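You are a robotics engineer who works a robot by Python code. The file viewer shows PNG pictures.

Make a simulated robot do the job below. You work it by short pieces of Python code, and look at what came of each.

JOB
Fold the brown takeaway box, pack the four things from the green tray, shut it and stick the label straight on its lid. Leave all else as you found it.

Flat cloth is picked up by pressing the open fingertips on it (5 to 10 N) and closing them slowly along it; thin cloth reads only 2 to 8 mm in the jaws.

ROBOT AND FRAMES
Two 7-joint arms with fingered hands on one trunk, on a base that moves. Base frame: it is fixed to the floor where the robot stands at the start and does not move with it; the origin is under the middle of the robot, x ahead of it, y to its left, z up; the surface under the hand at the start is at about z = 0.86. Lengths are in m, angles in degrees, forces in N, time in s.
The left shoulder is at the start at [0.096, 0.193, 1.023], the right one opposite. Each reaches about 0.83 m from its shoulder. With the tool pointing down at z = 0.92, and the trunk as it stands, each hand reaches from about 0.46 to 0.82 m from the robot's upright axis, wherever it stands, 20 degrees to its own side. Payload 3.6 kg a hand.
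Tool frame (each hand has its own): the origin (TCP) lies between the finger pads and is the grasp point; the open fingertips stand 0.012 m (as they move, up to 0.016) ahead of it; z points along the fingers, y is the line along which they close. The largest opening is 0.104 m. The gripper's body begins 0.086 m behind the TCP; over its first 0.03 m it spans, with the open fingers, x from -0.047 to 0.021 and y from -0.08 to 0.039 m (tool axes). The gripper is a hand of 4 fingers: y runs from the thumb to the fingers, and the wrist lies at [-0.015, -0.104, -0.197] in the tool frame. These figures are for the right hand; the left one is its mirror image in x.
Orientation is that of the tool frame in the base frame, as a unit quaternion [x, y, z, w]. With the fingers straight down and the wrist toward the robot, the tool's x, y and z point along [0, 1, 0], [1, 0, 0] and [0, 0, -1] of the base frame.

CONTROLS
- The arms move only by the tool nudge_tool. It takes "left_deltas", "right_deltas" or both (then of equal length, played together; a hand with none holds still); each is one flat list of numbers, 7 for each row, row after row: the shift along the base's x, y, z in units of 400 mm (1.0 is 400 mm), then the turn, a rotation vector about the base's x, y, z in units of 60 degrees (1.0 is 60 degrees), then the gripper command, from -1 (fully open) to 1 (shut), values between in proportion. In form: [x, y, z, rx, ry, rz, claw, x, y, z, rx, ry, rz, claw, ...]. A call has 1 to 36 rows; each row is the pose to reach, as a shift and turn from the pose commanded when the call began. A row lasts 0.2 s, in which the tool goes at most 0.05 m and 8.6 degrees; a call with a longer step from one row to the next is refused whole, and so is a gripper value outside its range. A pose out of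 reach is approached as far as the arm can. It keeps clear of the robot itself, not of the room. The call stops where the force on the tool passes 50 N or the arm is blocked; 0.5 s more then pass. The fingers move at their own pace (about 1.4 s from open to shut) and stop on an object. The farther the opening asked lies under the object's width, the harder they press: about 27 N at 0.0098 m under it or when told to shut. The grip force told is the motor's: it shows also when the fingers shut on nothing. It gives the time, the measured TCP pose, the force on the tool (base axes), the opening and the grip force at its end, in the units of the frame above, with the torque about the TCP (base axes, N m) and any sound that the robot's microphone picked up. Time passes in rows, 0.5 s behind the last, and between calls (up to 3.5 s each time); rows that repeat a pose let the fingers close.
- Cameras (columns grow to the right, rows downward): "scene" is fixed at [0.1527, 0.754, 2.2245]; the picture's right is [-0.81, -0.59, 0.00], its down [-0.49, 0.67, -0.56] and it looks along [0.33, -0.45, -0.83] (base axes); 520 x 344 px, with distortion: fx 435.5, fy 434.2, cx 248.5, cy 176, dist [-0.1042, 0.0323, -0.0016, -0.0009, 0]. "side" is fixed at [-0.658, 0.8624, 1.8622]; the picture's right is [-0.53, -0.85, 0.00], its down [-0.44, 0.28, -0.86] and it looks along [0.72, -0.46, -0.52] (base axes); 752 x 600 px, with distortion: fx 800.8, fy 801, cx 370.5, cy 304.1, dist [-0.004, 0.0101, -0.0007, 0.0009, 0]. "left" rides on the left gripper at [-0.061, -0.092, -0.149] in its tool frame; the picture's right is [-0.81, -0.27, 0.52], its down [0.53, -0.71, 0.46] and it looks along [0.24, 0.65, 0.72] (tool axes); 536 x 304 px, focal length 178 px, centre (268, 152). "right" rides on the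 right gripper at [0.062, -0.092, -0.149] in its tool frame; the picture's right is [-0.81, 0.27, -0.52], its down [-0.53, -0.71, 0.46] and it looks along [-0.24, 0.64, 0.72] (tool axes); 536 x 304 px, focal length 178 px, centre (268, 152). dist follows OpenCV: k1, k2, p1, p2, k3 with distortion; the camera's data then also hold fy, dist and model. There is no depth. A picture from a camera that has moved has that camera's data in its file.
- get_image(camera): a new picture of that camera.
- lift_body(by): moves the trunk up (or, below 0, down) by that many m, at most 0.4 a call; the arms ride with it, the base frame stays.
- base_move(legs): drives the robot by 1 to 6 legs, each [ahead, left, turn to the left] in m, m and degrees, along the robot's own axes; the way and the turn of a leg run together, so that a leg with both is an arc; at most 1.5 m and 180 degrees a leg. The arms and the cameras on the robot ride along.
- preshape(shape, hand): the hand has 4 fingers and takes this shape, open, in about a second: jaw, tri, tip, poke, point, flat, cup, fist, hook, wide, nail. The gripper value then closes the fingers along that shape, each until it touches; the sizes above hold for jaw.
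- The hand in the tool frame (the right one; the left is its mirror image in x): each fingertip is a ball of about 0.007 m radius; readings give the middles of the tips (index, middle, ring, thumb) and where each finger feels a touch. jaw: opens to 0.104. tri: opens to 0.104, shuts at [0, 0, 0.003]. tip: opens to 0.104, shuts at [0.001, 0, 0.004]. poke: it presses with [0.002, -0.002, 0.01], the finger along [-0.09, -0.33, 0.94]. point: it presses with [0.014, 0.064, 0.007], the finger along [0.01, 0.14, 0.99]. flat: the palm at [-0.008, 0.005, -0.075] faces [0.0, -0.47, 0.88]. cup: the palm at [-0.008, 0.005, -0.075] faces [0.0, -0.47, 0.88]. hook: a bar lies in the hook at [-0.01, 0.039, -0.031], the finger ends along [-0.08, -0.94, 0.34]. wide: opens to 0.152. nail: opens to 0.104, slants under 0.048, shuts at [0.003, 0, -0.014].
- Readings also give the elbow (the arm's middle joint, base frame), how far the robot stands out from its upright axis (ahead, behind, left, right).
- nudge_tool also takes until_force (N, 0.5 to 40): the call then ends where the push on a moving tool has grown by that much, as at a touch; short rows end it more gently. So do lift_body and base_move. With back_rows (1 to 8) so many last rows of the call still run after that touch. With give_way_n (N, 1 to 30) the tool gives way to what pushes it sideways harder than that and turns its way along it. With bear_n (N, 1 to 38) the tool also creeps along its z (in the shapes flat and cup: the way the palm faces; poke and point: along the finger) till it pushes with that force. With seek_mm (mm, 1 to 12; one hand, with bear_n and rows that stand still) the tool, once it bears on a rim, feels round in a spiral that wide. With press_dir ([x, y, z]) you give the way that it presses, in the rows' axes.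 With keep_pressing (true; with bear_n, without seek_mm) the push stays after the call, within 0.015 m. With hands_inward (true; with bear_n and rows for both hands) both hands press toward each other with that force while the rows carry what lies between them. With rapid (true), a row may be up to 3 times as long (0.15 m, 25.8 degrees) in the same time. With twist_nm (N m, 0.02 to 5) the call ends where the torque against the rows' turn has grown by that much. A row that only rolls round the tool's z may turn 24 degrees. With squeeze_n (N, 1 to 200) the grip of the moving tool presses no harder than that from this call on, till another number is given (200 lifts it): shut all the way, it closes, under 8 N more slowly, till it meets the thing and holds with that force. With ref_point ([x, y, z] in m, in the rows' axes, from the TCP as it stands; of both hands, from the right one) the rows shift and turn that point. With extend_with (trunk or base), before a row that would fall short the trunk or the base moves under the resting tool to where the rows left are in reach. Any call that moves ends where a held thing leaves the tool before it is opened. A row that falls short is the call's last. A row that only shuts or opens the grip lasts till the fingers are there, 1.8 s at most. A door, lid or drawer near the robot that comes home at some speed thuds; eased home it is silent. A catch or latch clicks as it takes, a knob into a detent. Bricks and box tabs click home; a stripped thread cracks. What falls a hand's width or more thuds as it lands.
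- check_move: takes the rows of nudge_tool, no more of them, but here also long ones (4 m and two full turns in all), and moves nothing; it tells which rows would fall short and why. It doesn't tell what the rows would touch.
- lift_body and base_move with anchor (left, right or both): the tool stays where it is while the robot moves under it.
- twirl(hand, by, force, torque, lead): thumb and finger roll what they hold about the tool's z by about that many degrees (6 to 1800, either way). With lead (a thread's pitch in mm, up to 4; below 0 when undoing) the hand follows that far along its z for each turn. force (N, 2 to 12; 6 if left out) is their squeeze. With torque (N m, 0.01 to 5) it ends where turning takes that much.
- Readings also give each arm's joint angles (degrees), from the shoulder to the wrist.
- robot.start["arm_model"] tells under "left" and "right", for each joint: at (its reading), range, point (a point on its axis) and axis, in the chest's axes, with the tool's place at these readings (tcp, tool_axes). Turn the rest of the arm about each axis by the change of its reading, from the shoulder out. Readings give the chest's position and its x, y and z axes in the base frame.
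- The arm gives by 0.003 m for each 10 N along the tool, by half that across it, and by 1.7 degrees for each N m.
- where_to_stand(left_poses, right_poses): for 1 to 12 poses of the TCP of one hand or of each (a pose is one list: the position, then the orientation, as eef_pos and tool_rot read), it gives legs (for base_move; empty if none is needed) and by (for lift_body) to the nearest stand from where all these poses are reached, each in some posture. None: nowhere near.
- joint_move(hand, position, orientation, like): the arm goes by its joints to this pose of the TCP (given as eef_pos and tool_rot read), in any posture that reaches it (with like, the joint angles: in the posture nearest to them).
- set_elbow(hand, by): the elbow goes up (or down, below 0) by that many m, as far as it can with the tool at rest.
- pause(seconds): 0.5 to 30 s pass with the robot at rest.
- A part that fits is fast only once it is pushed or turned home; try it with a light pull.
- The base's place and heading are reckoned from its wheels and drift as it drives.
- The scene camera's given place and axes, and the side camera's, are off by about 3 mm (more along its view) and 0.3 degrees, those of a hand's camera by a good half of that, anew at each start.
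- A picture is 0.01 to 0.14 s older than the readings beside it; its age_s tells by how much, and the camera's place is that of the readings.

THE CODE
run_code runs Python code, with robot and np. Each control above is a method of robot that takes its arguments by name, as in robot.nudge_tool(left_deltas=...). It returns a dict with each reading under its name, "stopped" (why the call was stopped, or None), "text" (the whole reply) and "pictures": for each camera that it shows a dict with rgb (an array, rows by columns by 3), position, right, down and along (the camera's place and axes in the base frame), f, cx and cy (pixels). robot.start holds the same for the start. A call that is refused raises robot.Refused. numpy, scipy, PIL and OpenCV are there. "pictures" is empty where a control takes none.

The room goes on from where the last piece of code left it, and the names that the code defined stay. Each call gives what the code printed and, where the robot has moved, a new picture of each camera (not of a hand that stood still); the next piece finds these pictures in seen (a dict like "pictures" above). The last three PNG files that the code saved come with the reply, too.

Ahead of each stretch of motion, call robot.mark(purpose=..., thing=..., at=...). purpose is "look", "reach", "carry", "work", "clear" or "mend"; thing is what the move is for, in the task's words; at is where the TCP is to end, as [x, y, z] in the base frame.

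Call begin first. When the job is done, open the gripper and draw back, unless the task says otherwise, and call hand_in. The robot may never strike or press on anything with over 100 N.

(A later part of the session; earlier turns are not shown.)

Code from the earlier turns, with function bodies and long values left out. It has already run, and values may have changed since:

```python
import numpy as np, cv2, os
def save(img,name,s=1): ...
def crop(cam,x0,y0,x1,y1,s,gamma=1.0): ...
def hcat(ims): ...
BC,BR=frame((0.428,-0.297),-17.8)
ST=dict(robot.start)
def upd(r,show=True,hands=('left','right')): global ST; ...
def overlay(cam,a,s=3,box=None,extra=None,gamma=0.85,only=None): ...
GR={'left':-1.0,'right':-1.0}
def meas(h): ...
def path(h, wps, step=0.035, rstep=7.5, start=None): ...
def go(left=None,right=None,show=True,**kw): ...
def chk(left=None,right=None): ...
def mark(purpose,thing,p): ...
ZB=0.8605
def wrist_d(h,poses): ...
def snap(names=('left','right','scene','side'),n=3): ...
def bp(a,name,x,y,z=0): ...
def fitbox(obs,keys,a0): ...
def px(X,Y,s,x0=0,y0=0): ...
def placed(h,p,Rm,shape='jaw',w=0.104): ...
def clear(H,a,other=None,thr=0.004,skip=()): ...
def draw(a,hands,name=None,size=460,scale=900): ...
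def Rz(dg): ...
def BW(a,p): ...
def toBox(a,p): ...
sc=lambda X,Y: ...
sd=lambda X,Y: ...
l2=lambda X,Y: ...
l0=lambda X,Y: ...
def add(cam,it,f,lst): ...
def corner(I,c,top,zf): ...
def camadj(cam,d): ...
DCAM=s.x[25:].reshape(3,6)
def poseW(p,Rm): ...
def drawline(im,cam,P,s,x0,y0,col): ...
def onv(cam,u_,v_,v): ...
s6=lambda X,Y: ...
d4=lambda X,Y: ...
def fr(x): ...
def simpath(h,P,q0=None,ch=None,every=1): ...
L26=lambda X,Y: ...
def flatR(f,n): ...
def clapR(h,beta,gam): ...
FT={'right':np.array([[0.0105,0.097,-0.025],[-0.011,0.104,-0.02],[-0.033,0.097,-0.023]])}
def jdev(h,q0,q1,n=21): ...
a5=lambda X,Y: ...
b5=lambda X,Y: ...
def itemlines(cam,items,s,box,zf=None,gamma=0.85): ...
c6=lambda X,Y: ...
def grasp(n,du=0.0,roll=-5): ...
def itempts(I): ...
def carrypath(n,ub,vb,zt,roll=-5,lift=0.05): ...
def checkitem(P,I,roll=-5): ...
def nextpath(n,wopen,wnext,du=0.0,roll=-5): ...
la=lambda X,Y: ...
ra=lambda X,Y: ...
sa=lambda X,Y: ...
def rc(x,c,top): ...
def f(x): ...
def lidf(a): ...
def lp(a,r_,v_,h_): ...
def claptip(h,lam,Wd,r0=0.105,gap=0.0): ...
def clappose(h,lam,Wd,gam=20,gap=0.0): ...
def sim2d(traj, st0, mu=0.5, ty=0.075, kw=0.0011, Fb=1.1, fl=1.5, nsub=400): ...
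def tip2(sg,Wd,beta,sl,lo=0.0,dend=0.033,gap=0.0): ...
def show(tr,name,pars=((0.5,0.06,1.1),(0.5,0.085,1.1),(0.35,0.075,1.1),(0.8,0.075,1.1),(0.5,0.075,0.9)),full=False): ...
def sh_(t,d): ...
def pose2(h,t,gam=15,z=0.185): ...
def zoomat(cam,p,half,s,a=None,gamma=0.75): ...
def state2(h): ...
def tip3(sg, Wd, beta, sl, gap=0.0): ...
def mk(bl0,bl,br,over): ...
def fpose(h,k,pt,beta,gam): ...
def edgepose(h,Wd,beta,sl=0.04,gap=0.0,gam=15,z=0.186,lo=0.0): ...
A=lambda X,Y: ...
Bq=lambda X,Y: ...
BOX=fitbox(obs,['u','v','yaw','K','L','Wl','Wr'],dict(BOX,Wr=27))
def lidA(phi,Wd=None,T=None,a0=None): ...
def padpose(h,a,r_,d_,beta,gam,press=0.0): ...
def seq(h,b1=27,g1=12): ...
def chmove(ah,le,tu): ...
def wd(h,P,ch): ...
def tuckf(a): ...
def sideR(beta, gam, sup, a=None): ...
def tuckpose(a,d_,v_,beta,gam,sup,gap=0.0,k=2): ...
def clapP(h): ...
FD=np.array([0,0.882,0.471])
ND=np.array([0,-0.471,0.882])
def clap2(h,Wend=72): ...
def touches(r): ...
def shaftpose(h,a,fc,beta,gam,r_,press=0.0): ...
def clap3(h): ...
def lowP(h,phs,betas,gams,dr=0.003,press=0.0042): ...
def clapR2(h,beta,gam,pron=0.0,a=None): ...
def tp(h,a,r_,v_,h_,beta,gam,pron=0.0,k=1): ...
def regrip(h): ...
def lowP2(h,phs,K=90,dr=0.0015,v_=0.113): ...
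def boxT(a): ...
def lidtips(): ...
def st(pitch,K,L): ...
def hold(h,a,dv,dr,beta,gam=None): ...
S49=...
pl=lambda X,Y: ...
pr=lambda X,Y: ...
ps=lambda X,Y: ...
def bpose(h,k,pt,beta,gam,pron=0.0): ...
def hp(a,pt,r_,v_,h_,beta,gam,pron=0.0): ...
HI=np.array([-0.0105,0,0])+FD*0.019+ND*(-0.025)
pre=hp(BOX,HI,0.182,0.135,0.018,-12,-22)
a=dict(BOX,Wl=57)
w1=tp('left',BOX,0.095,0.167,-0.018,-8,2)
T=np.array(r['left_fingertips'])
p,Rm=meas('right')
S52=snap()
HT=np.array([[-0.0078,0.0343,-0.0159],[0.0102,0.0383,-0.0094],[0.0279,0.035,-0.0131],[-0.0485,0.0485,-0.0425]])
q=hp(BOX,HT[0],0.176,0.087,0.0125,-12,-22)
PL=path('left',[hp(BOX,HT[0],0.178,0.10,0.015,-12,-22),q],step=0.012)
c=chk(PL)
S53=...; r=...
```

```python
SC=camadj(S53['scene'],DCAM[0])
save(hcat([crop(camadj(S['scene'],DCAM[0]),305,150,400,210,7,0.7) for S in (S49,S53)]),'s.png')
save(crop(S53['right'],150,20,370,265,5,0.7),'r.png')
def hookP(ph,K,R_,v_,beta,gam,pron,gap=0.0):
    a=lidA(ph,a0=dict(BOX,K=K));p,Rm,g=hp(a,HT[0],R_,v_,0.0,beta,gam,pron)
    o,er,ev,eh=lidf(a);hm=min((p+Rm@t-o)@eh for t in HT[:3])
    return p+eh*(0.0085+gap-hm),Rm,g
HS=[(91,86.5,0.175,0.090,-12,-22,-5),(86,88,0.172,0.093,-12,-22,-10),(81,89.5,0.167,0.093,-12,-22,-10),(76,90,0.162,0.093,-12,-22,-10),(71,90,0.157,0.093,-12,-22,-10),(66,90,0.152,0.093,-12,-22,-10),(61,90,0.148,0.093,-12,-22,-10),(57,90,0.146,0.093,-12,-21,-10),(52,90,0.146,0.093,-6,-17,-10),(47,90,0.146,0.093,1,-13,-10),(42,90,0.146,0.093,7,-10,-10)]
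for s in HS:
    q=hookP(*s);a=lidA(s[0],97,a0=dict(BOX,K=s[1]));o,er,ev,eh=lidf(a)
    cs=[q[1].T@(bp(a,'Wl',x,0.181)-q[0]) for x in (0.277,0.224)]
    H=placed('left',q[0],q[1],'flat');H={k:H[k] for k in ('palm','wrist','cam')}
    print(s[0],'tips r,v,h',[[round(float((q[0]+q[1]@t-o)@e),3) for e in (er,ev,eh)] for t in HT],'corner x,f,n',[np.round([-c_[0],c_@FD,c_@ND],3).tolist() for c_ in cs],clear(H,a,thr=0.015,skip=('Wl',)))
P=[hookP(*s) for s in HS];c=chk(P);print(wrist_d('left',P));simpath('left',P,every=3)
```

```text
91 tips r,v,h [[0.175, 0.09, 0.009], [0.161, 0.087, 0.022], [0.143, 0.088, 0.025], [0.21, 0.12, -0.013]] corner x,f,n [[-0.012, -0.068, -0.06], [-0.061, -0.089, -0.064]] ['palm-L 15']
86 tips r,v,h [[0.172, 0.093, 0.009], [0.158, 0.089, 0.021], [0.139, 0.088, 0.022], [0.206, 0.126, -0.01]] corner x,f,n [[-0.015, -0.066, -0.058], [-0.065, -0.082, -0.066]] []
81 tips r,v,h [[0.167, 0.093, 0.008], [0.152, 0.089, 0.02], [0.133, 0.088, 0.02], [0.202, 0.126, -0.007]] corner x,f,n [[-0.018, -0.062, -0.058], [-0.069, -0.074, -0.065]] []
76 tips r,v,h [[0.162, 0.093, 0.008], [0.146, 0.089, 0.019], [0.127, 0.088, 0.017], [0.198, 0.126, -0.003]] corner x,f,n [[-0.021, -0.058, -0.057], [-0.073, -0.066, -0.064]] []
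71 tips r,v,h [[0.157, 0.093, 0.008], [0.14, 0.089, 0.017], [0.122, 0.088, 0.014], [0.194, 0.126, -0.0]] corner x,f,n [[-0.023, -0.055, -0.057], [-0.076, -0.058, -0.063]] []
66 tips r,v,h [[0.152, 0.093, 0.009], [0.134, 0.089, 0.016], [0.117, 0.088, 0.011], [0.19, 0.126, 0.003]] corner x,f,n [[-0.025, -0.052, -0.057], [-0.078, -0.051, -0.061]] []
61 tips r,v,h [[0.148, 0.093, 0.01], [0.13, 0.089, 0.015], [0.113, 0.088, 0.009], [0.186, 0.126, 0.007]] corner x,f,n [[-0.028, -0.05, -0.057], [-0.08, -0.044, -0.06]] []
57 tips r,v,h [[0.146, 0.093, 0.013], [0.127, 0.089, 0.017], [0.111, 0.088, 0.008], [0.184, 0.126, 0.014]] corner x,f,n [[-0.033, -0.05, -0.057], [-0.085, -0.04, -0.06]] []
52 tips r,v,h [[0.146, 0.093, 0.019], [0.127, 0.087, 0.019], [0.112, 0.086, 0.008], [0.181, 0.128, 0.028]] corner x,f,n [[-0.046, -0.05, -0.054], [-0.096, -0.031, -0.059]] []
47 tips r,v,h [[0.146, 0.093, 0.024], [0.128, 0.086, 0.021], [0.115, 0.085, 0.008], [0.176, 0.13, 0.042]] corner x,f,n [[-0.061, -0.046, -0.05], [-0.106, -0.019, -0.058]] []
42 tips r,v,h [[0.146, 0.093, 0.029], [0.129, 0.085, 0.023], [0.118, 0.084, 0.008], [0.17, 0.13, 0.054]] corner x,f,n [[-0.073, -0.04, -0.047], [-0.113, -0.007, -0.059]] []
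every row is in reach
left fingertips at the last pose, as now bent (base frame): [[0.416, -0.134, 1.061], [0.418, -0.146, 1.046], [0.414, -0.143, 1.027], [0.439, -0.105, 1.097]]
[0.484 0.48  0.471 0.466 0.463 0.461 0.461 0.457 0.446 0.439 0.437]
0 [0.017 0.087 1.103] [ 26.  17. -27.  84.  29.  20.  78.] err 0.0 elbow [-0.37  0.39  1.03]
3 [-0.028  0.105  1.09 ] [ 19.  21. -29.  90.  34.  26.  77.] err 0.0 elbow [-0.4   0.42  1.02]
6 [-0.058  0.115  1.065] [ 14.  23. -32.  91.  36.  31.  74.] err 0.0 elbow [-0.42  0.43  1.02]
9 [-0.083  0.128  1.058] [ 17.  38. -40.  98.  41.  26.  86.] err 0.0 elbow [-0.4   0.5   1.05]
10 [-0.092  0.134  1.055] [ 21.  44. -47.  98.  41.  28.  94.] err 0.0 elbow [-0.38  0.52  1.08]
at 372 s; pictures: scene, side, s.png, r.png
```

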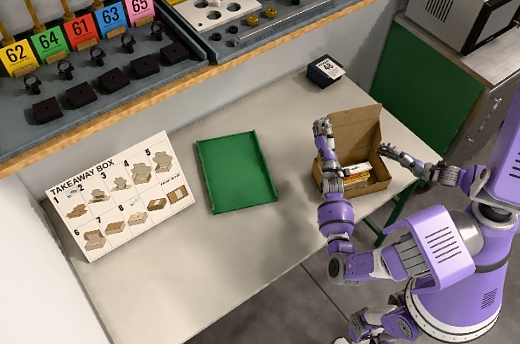

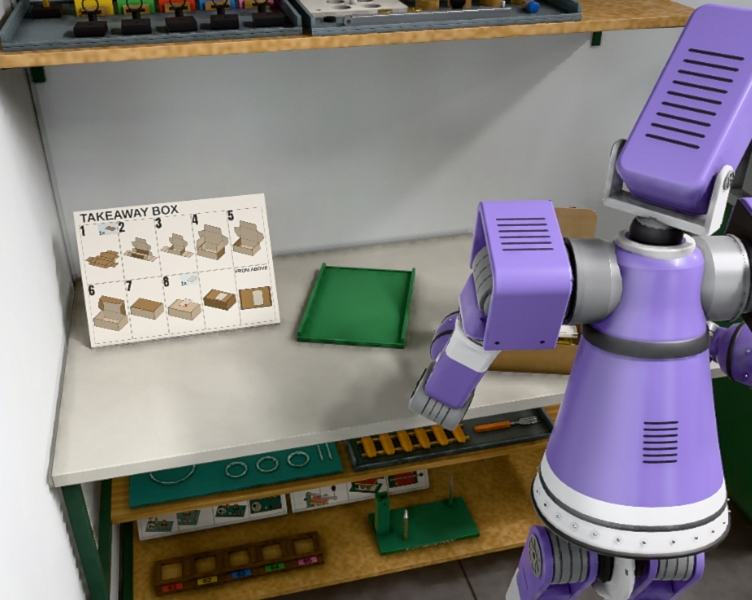

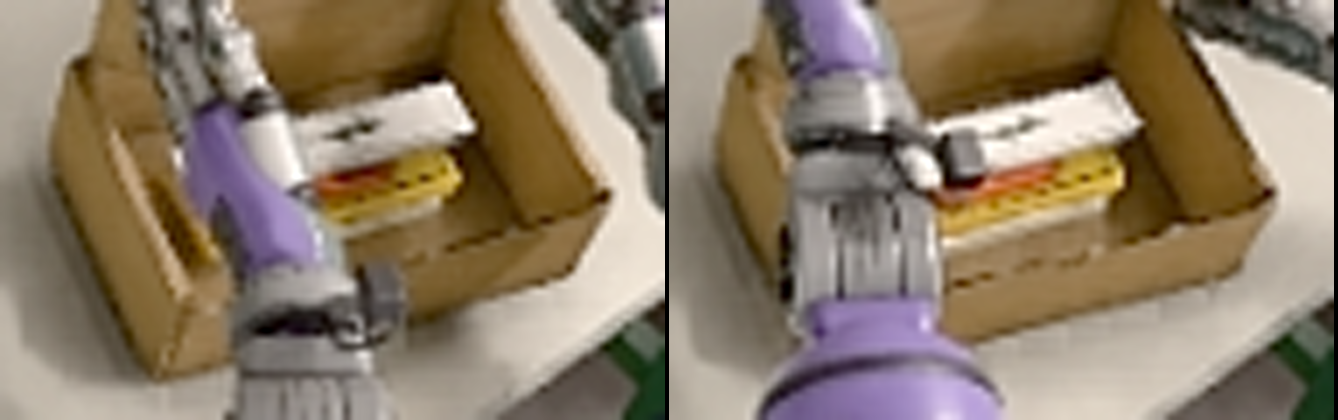

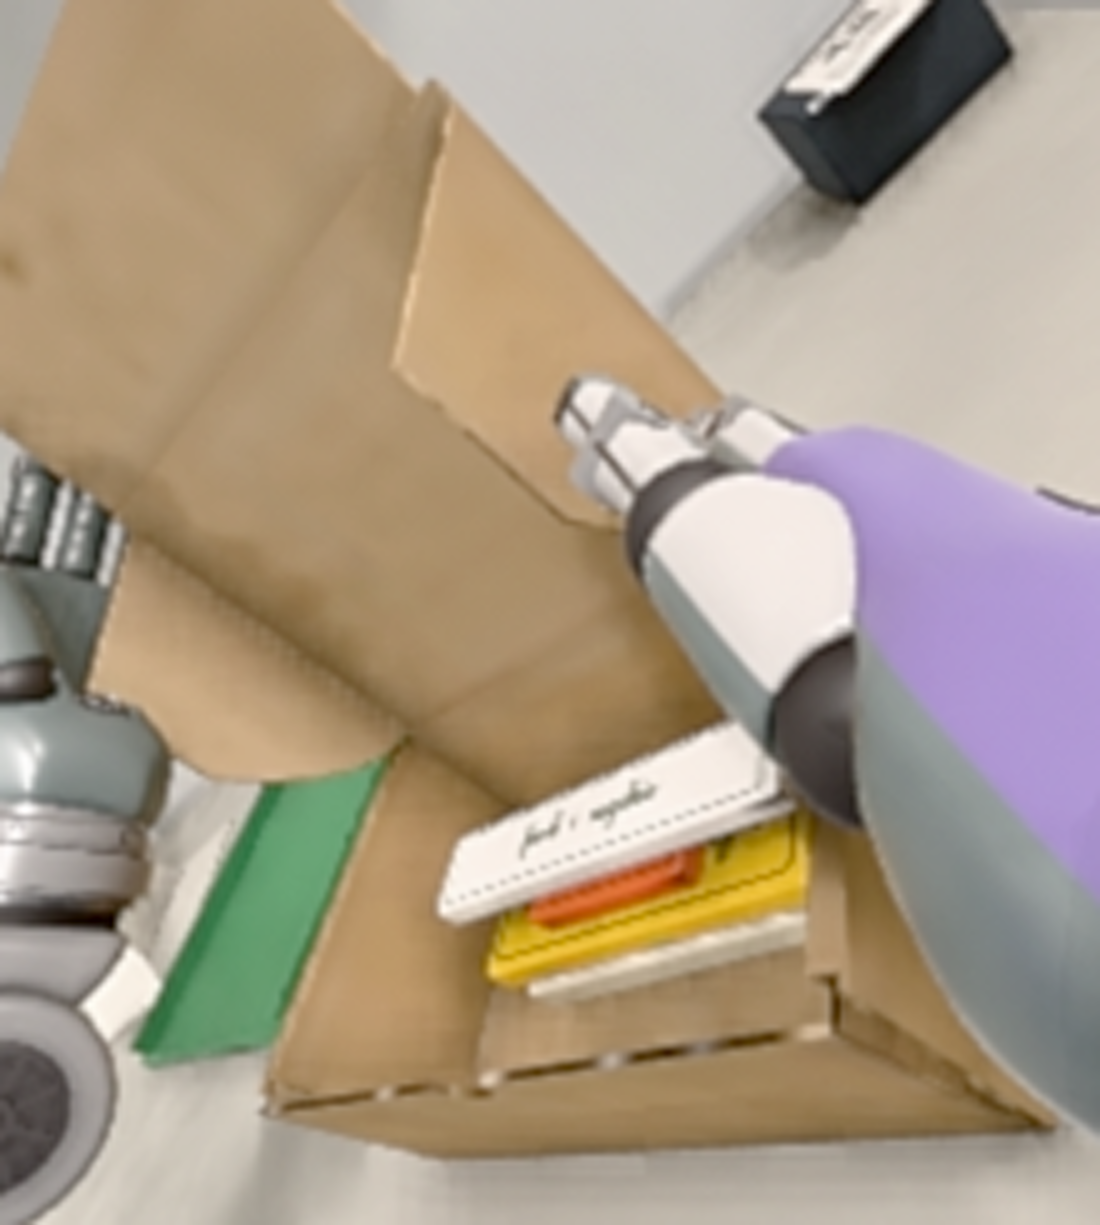

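```python
d=Rz(BOX['yaw'])@np.array([0,0.0015,0]);BOX['u']+=d[0];BOX['v']+=d[1]
HS=[(91,86.5,0.175,0.088,-13,-22,-5),(86,88,0.172,0.090,-15,-22,-10),(81,89.5,0.167,0.090,-16,-22,-10),(76,90,0.162,0.090,-17,-22,-10),(71,90,0.157,0.090,-17,-22,-10),(66,90,0.152,0.090,-17,-22,-10),(61,90,0.148,0.090,-17,-22,-10),(56,90,0.145,0.090,-16,-21,-10)]
P=[hookP(*s) for s in HS];c=chk(P)
if 'every row' in c['text']:
    mark('work','lid of the takeaway box',P[-1][0])
    r=go(left=P,until_force=9);BOX.update(lidA(57,97,a0=dict(BOX,K=90)));touches(r);lidtips()
    for h in ('left','right'): print(h,'F box',(np.array(r[h+'_wrist_force'])@BR@Rz(BOX['yaw'])).round(1))
    S54=snap()
    save(overlay(S54['left'],BOX,3),'l.png');save(overlay(S54['right'],BOX,4,(60,0,360,304)),'r.png');save(overlay(camadj(S54['scene'],DCAM[0]),BOX,8,(280,88,420,215)),'s.png')
```

```text
every row is in reach
left fingertips at the last pose, as now bent (base frame): [[0.43, -0.146, 1.069], [0.439, -0.158, 1.056], [0.438, -0.158, 1.036], [0.433, -0.109, 1.103]]
t 377.0 stopped: None
  left B [-0.0636  0.1141  1.0595] y [0.88 0.42 0.24] z [ 0.34 -0.89  0.31] F_B [1.3 0.4 0.9] w 0.0397 gf 0.1 q [8.2, 15.6, -23.4, 93.5, 25.7, 26.8, 76.8]
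  > left_touch: [-, -, [0.0285, 0.0262, -0.0195], -]
  > right_still pressing with: 12
  > right_touch: [-, [-0.0144, 0.1067, -0.0163], [-0.0374, 0.0963, -0.0183], -]
  > left joints allow a turn about the tool's z of: [360.0, -220.0]
left 2 f 0.0139 n -0.0295 r,v,h [ 0.1117  0.0841 -0.0037] box [0.0126 0.0841 0.1731]
right 1 f 0.0864 n -0.0646 r,v,h [ 0.0174 -0.1084 -0.0236] box [ 0.0473 -0.1084  0.0832]
right 2 f 0.0763 n -0.0615 r,v,h [ 0.0074 -0.1139 -0.0462] box [ 0.0337 -0.1139  0.0626]
right deflection n [ 0.4 -1.4 -0.6] x [ 0.6  0.5 -5.9]
left [[0.146, 0.0895, 0.0095], [0.1273, 0.0857, 0.0138], [0.1108, 0.0846, 0.0019], [0.1851, 0.1212, 0.01]]
right [[0.0453, -0.1113, -0.0138], [0.0214, -0.1118, -0.0205], [0.0057, -0.1204, -0.0455], [0.0959, -0.125, -0.0249]]
left F box [1.1 0.8 0.9]
right F box [ 0.6 -0.2  0.5]
at 377 s; pictures: scene, right, left, side, l.png, r.png, s.png
```

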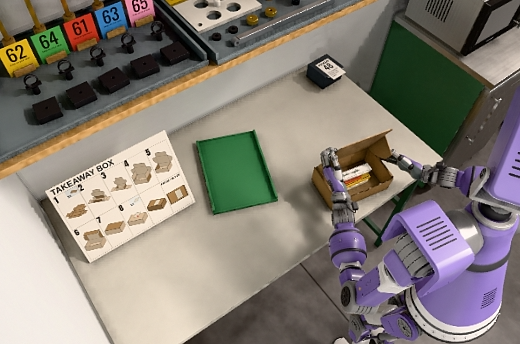

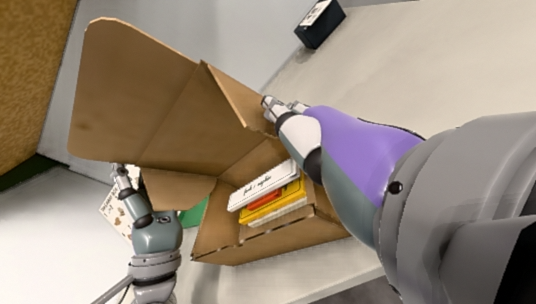

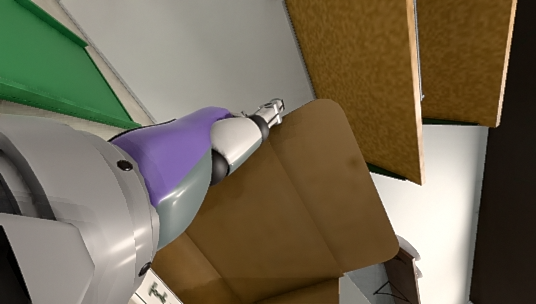

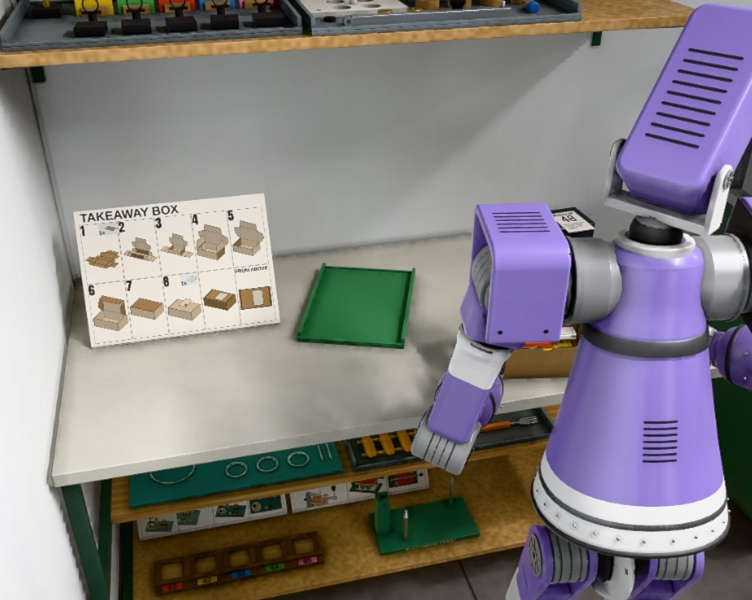

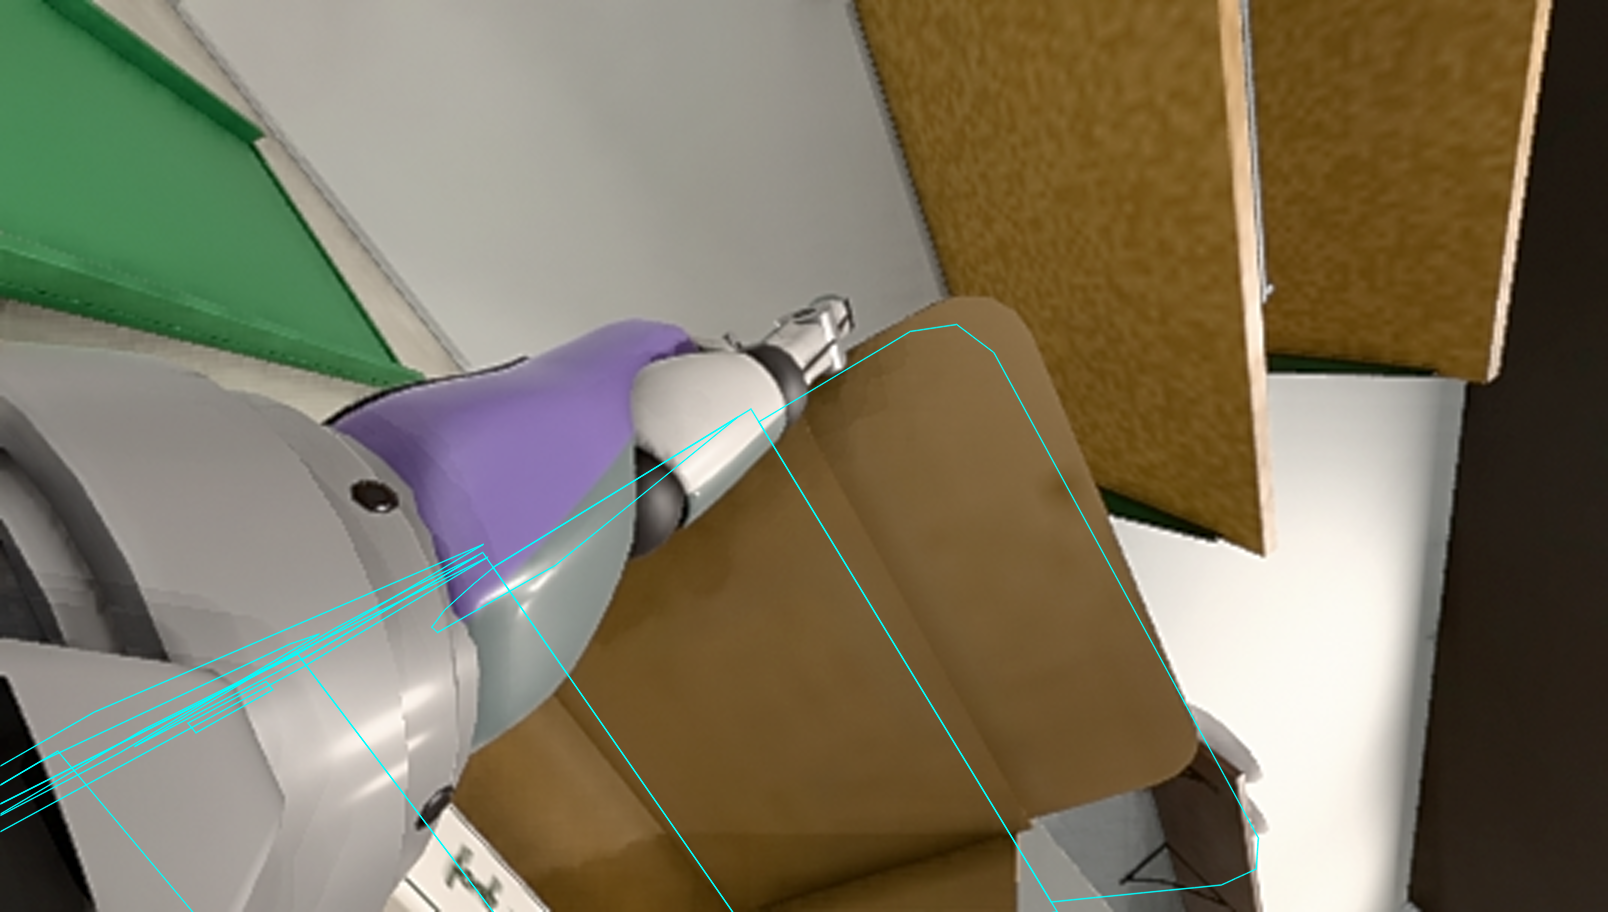

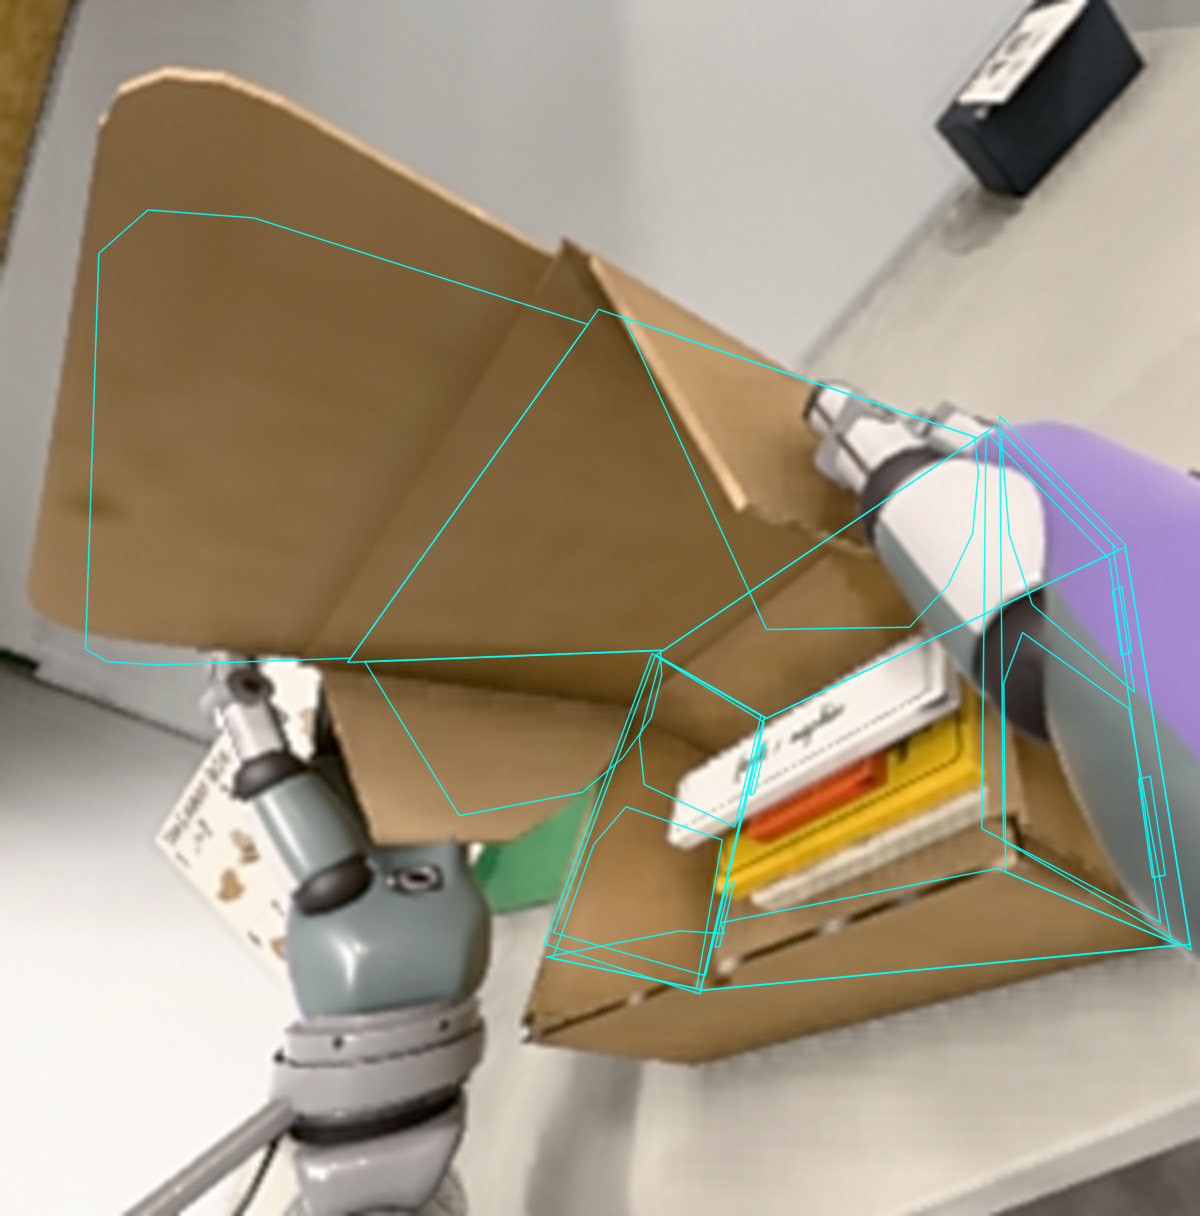

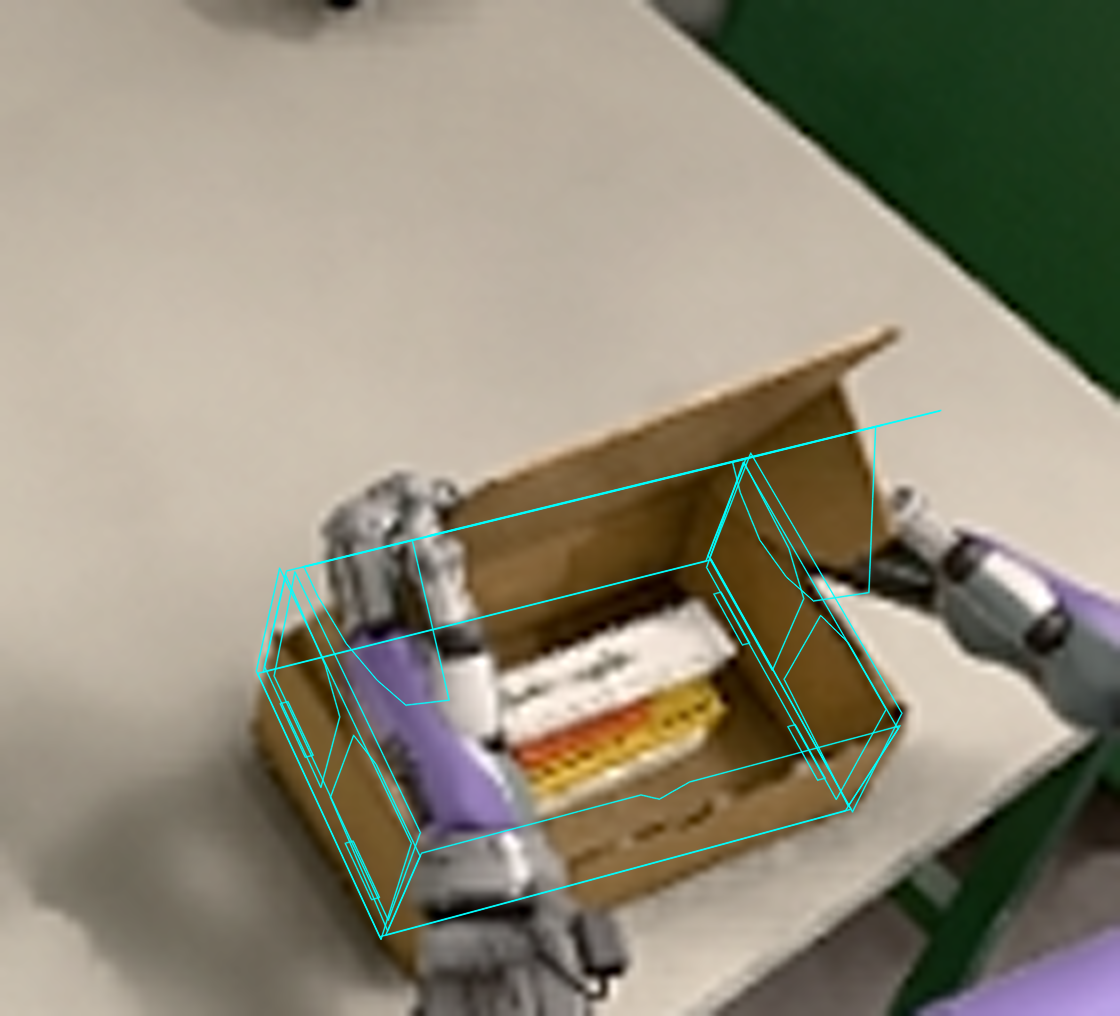

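```python
save(crop(S54['left'],130,85,410,304,5,0.6),'l.png');save(crop(S54['right'],60,10,370,280,4.5,0.7),'r.png')
SC=camadj(S54['scene'],DCAM[0]);save(crop(SC,300,115,420,220,9,0.7),'s.png')
print(meas('right'),ST['right_joint angles'])
```

```text
(array([-0.1567,  0.0006,  0.9687]), array([[ 0.19  ,  0.9168,  0.3513],
       [ 0.1238, -0.3773,  0.9178],
       [ 0.974 , -0.1309, -0.1851]])) [17.1, 49.6, -45.9, 107.0, 5.4, 0.3, 124.4]
at 377 s; pictures: l.png, r.png, s.png
```

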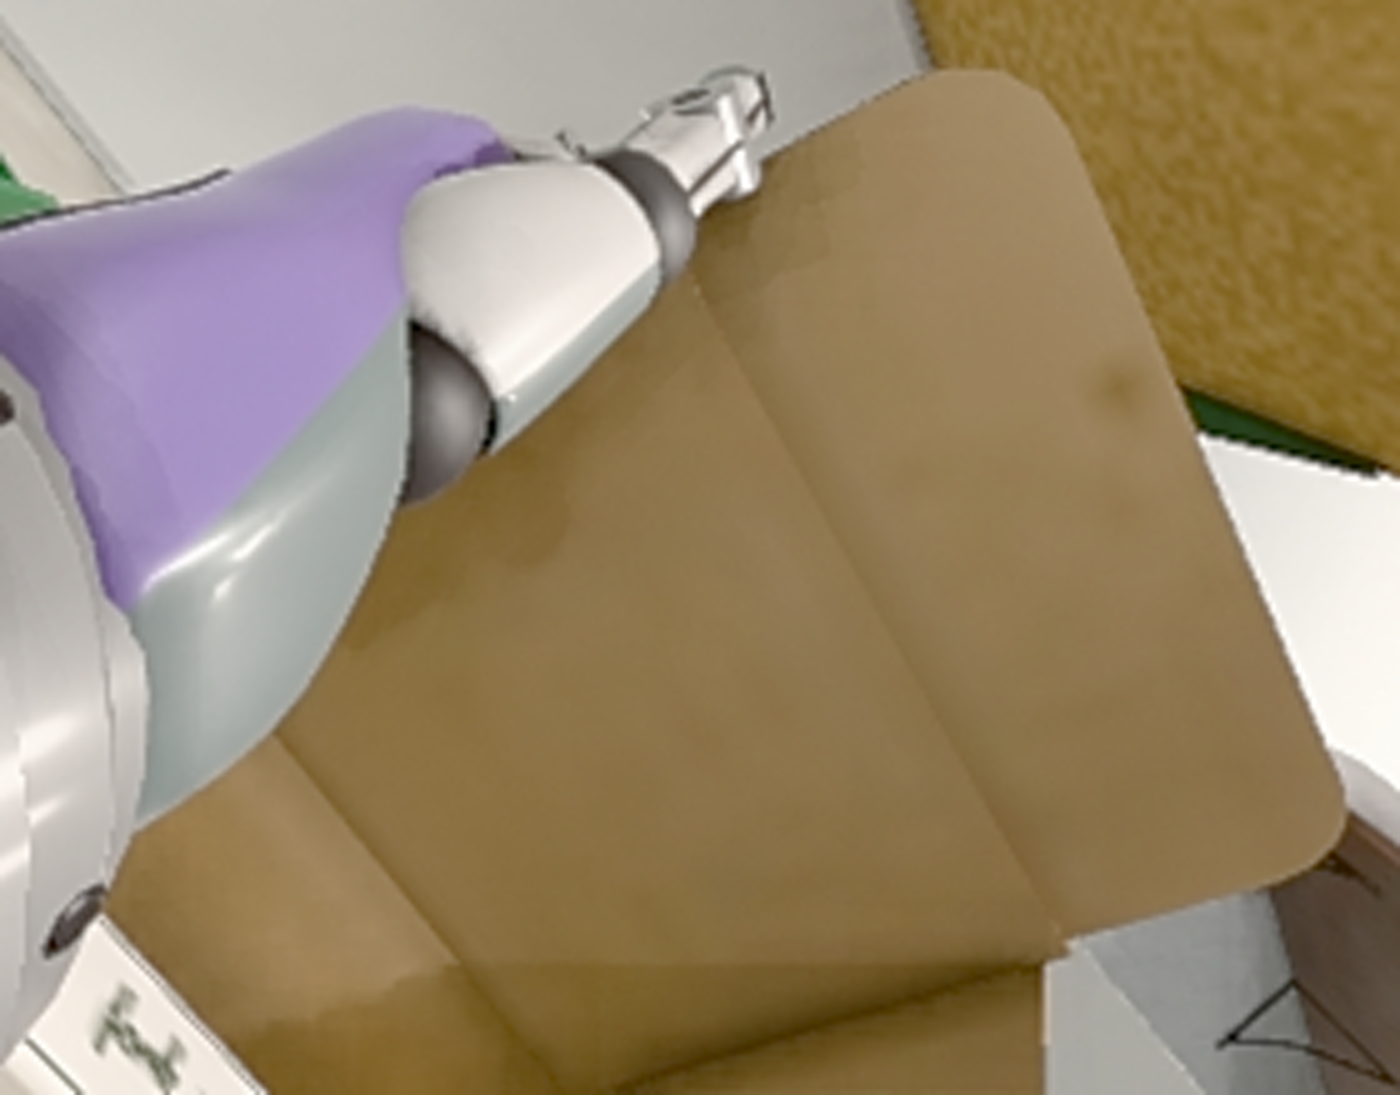

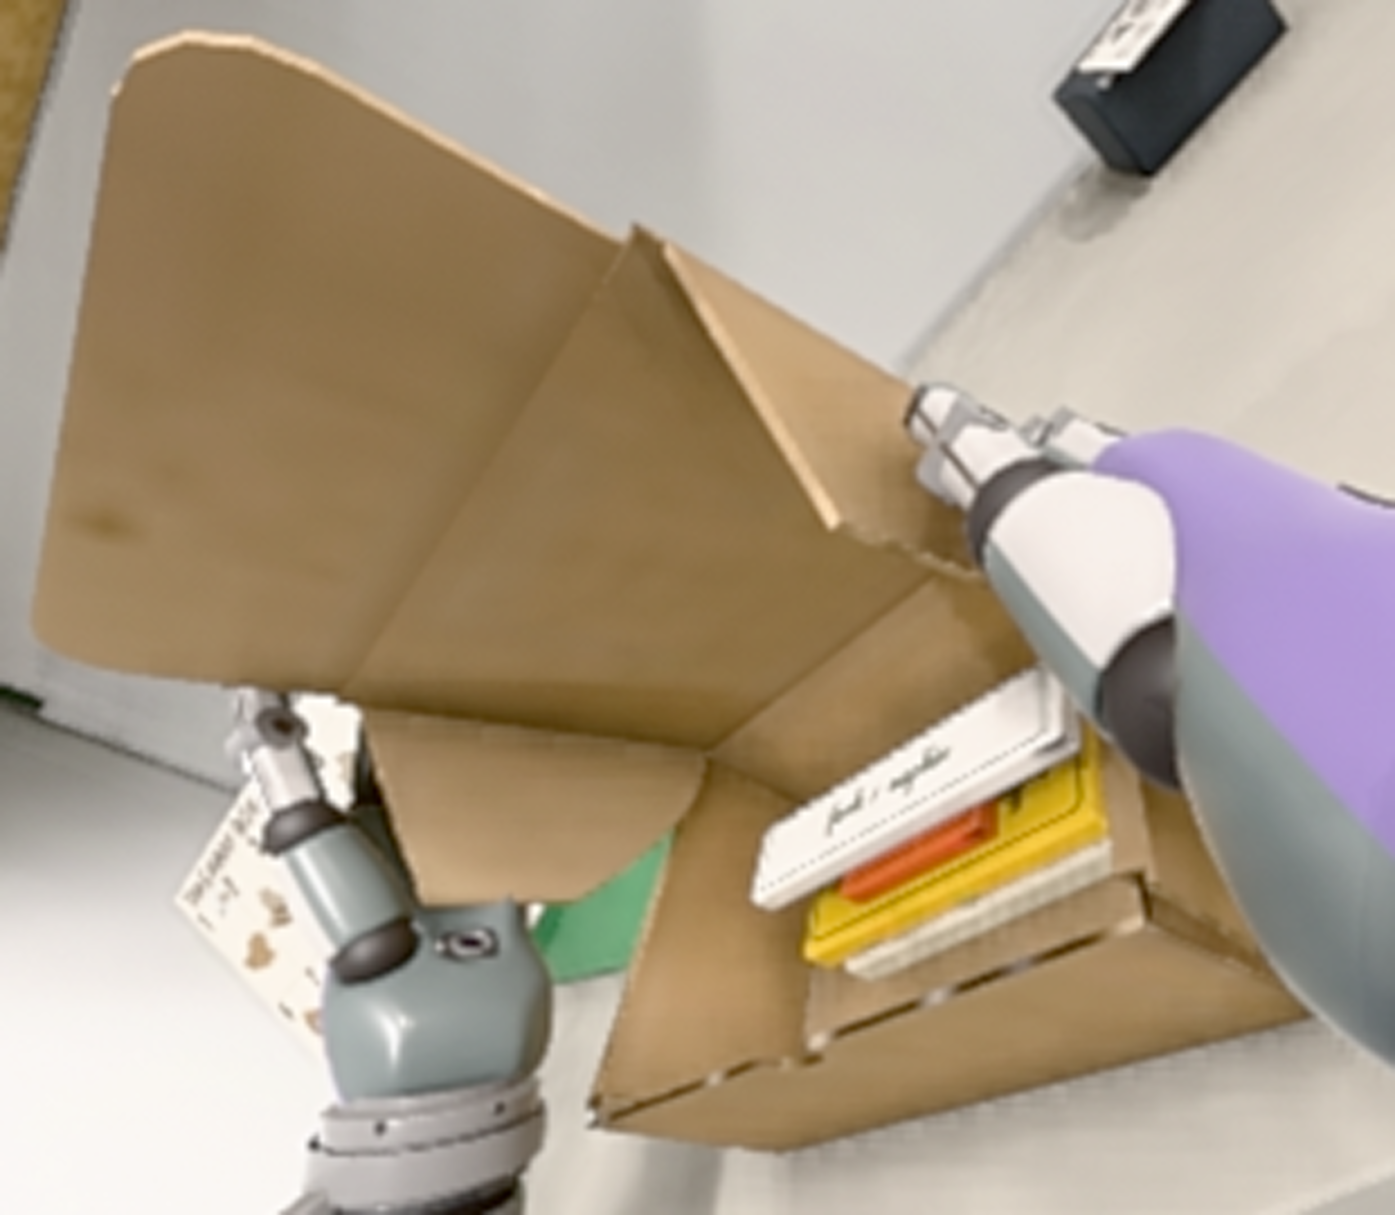

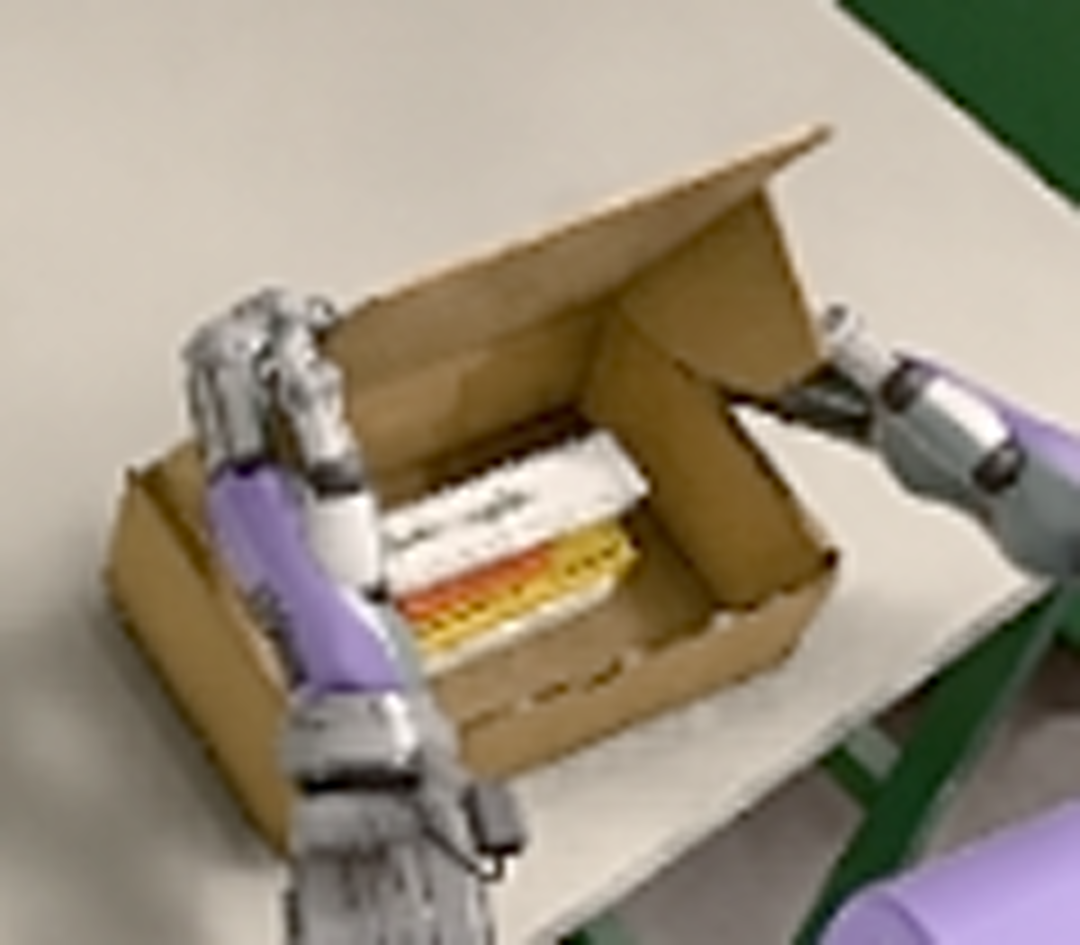

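```python
Lc,Rc=S54['left'],S54['right']
pl=lambda X,Y:px(X,Y,5,130,85);pr=lambda X,Y:px(X,Y,4.5,60,10);ps=lambda X,Y:px(X,Y,9,300,115)
obs=[(Lc,'L',(0.308,-0.11),pl(1070,952)),(Rc,'L',(0.308,0.11),pr(338,700)),(Rc,'L',(0.308,-0.11),pr(637,226)),
(Rc,'L',(0.158,0.11),pr(708,752)),(Rc,'Wr',(0.277,-0.181),pr(835,527)),(Rc,'Wl',(0.277,0.181),pr(422,905)),(Rc,'Wl',(0.224,0.181),pr(575,900)),
(Rc,'F',(-0.158,0.118),pr(595,1125)),(Rc,'floor',(-0.078,0.121),pr(780,1152)),(Rc,'F',(-0.158,-0.118),pr(1150,920)),
(SC,'floor',(0.078,0.121),ps(105,580)),(SC,'floor',(-0.078,-0.121),ps(785,662)),(SC,'F',(-0.158,-0.118),ps(838,560)),(SC,'L',(0.308,-0.11),ps(765,185)),(SC,'L',(0.158,-0.11),ps(615,297)),(SC,'K',(0.158,0.118),ps(135,473)),(SC,'Wr',(0.277,-0.181),ps(820,362)),(SC,'Wr',(0.224,-0.181),ps(770,395))]
a=fitbox(obs,['u','v','yaw','K','L','Wl','Wr','F'],dict(BOX,yaw=-11,L=25))
print('shift in box frame',toBox(BOX,[a['u'],a['v'],ZB]))
BOX.update(a);phi0=180-BOX['K']-BOX['L'];print(phi0)
touches(ST);lidtips()
p,Rm=meas('right');print([toBox(BOX,p+Rm@np.array(x)).round(4) for x in ST['right_fingertips']])
print('front corners',BW(BOX,(-0.0765,0.122,0)),BW(BOX,(-0.0765,-0.122,0)))
save(overlay(Rc,a,4,(60,0,360,304)),'r.png');save(overlay(SC,a,9,(300,115,420,220)),'s.png')
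```

```text
{'u': -0.0874, 'v': 0.0706, 'yaw': -11.0254, 'K': 91.8677, 'L': 20.5064, 'Wl': 88.2901, 'Wr': 85.6791, 'F': 83.6871} res [ 0.7  0.8  0.1  1.   0.7  0.5  0.9 -0.5 -1.  -0.8 -0.3 -0.   0.4  0.2 -1.2  0.1 -0.4 -0.  -0.7 -0.3 -0.3 -0.3 -0.1 -0.3  0.5  0.8  0.9 -1.4 -0.7 -1.   0.5
 -0.3  0.6 -0.7 -0.8 -0.2]
shift in box frame [-0.0131  0.0051  0.    ]
67.62589613489943
left 2 f 0.0139 n -0.0295 r,v,h [0.099  0.0746 0.0003] box [0.0364 0.0746 0.1731]
right 1 f 0.0864 n -0.0646 r,v,h [ 0.013  -0.1208 -0.0269] box [ 0.044  -0.1208  0.0832]
right 2 f 0.0763 n -0.0615 r,v,h [-0.0007 -0.1244 -0.0479] box [ 0.0298 -0.1244  0.0626]
right deflection n [ 0.4 -1.4 -0.6] x [ 0.6  0.5 -5.9]
left [[0.1349, 0.0811, 0.0077], [0.1175, 0.0754, 0.0148], [0.0991, 0.0744, 0.006], [0.1717, 0.1153, 0.0052]]
right [[0.0424, -0.1227, -0.0229], [0.0177, -0.1242, -0.0251], [-0.0019, -0.131, -0.0478], [0.0907, -0.1312, -0.0444]]
[array([ 0.0366, -0.1227,  0.112 ]), array([ 0.0439, -0.1242,  0.0883]), array([ 0.0304, -0.131 ,  0.0615]), array([-0.0018, -0.1312,  0.1484])]
front corners [-0.1391  0.205   0.8605] [-0.1858 -0.0345  0.8605]
at 377 s; pictures: r.png, s.png
```

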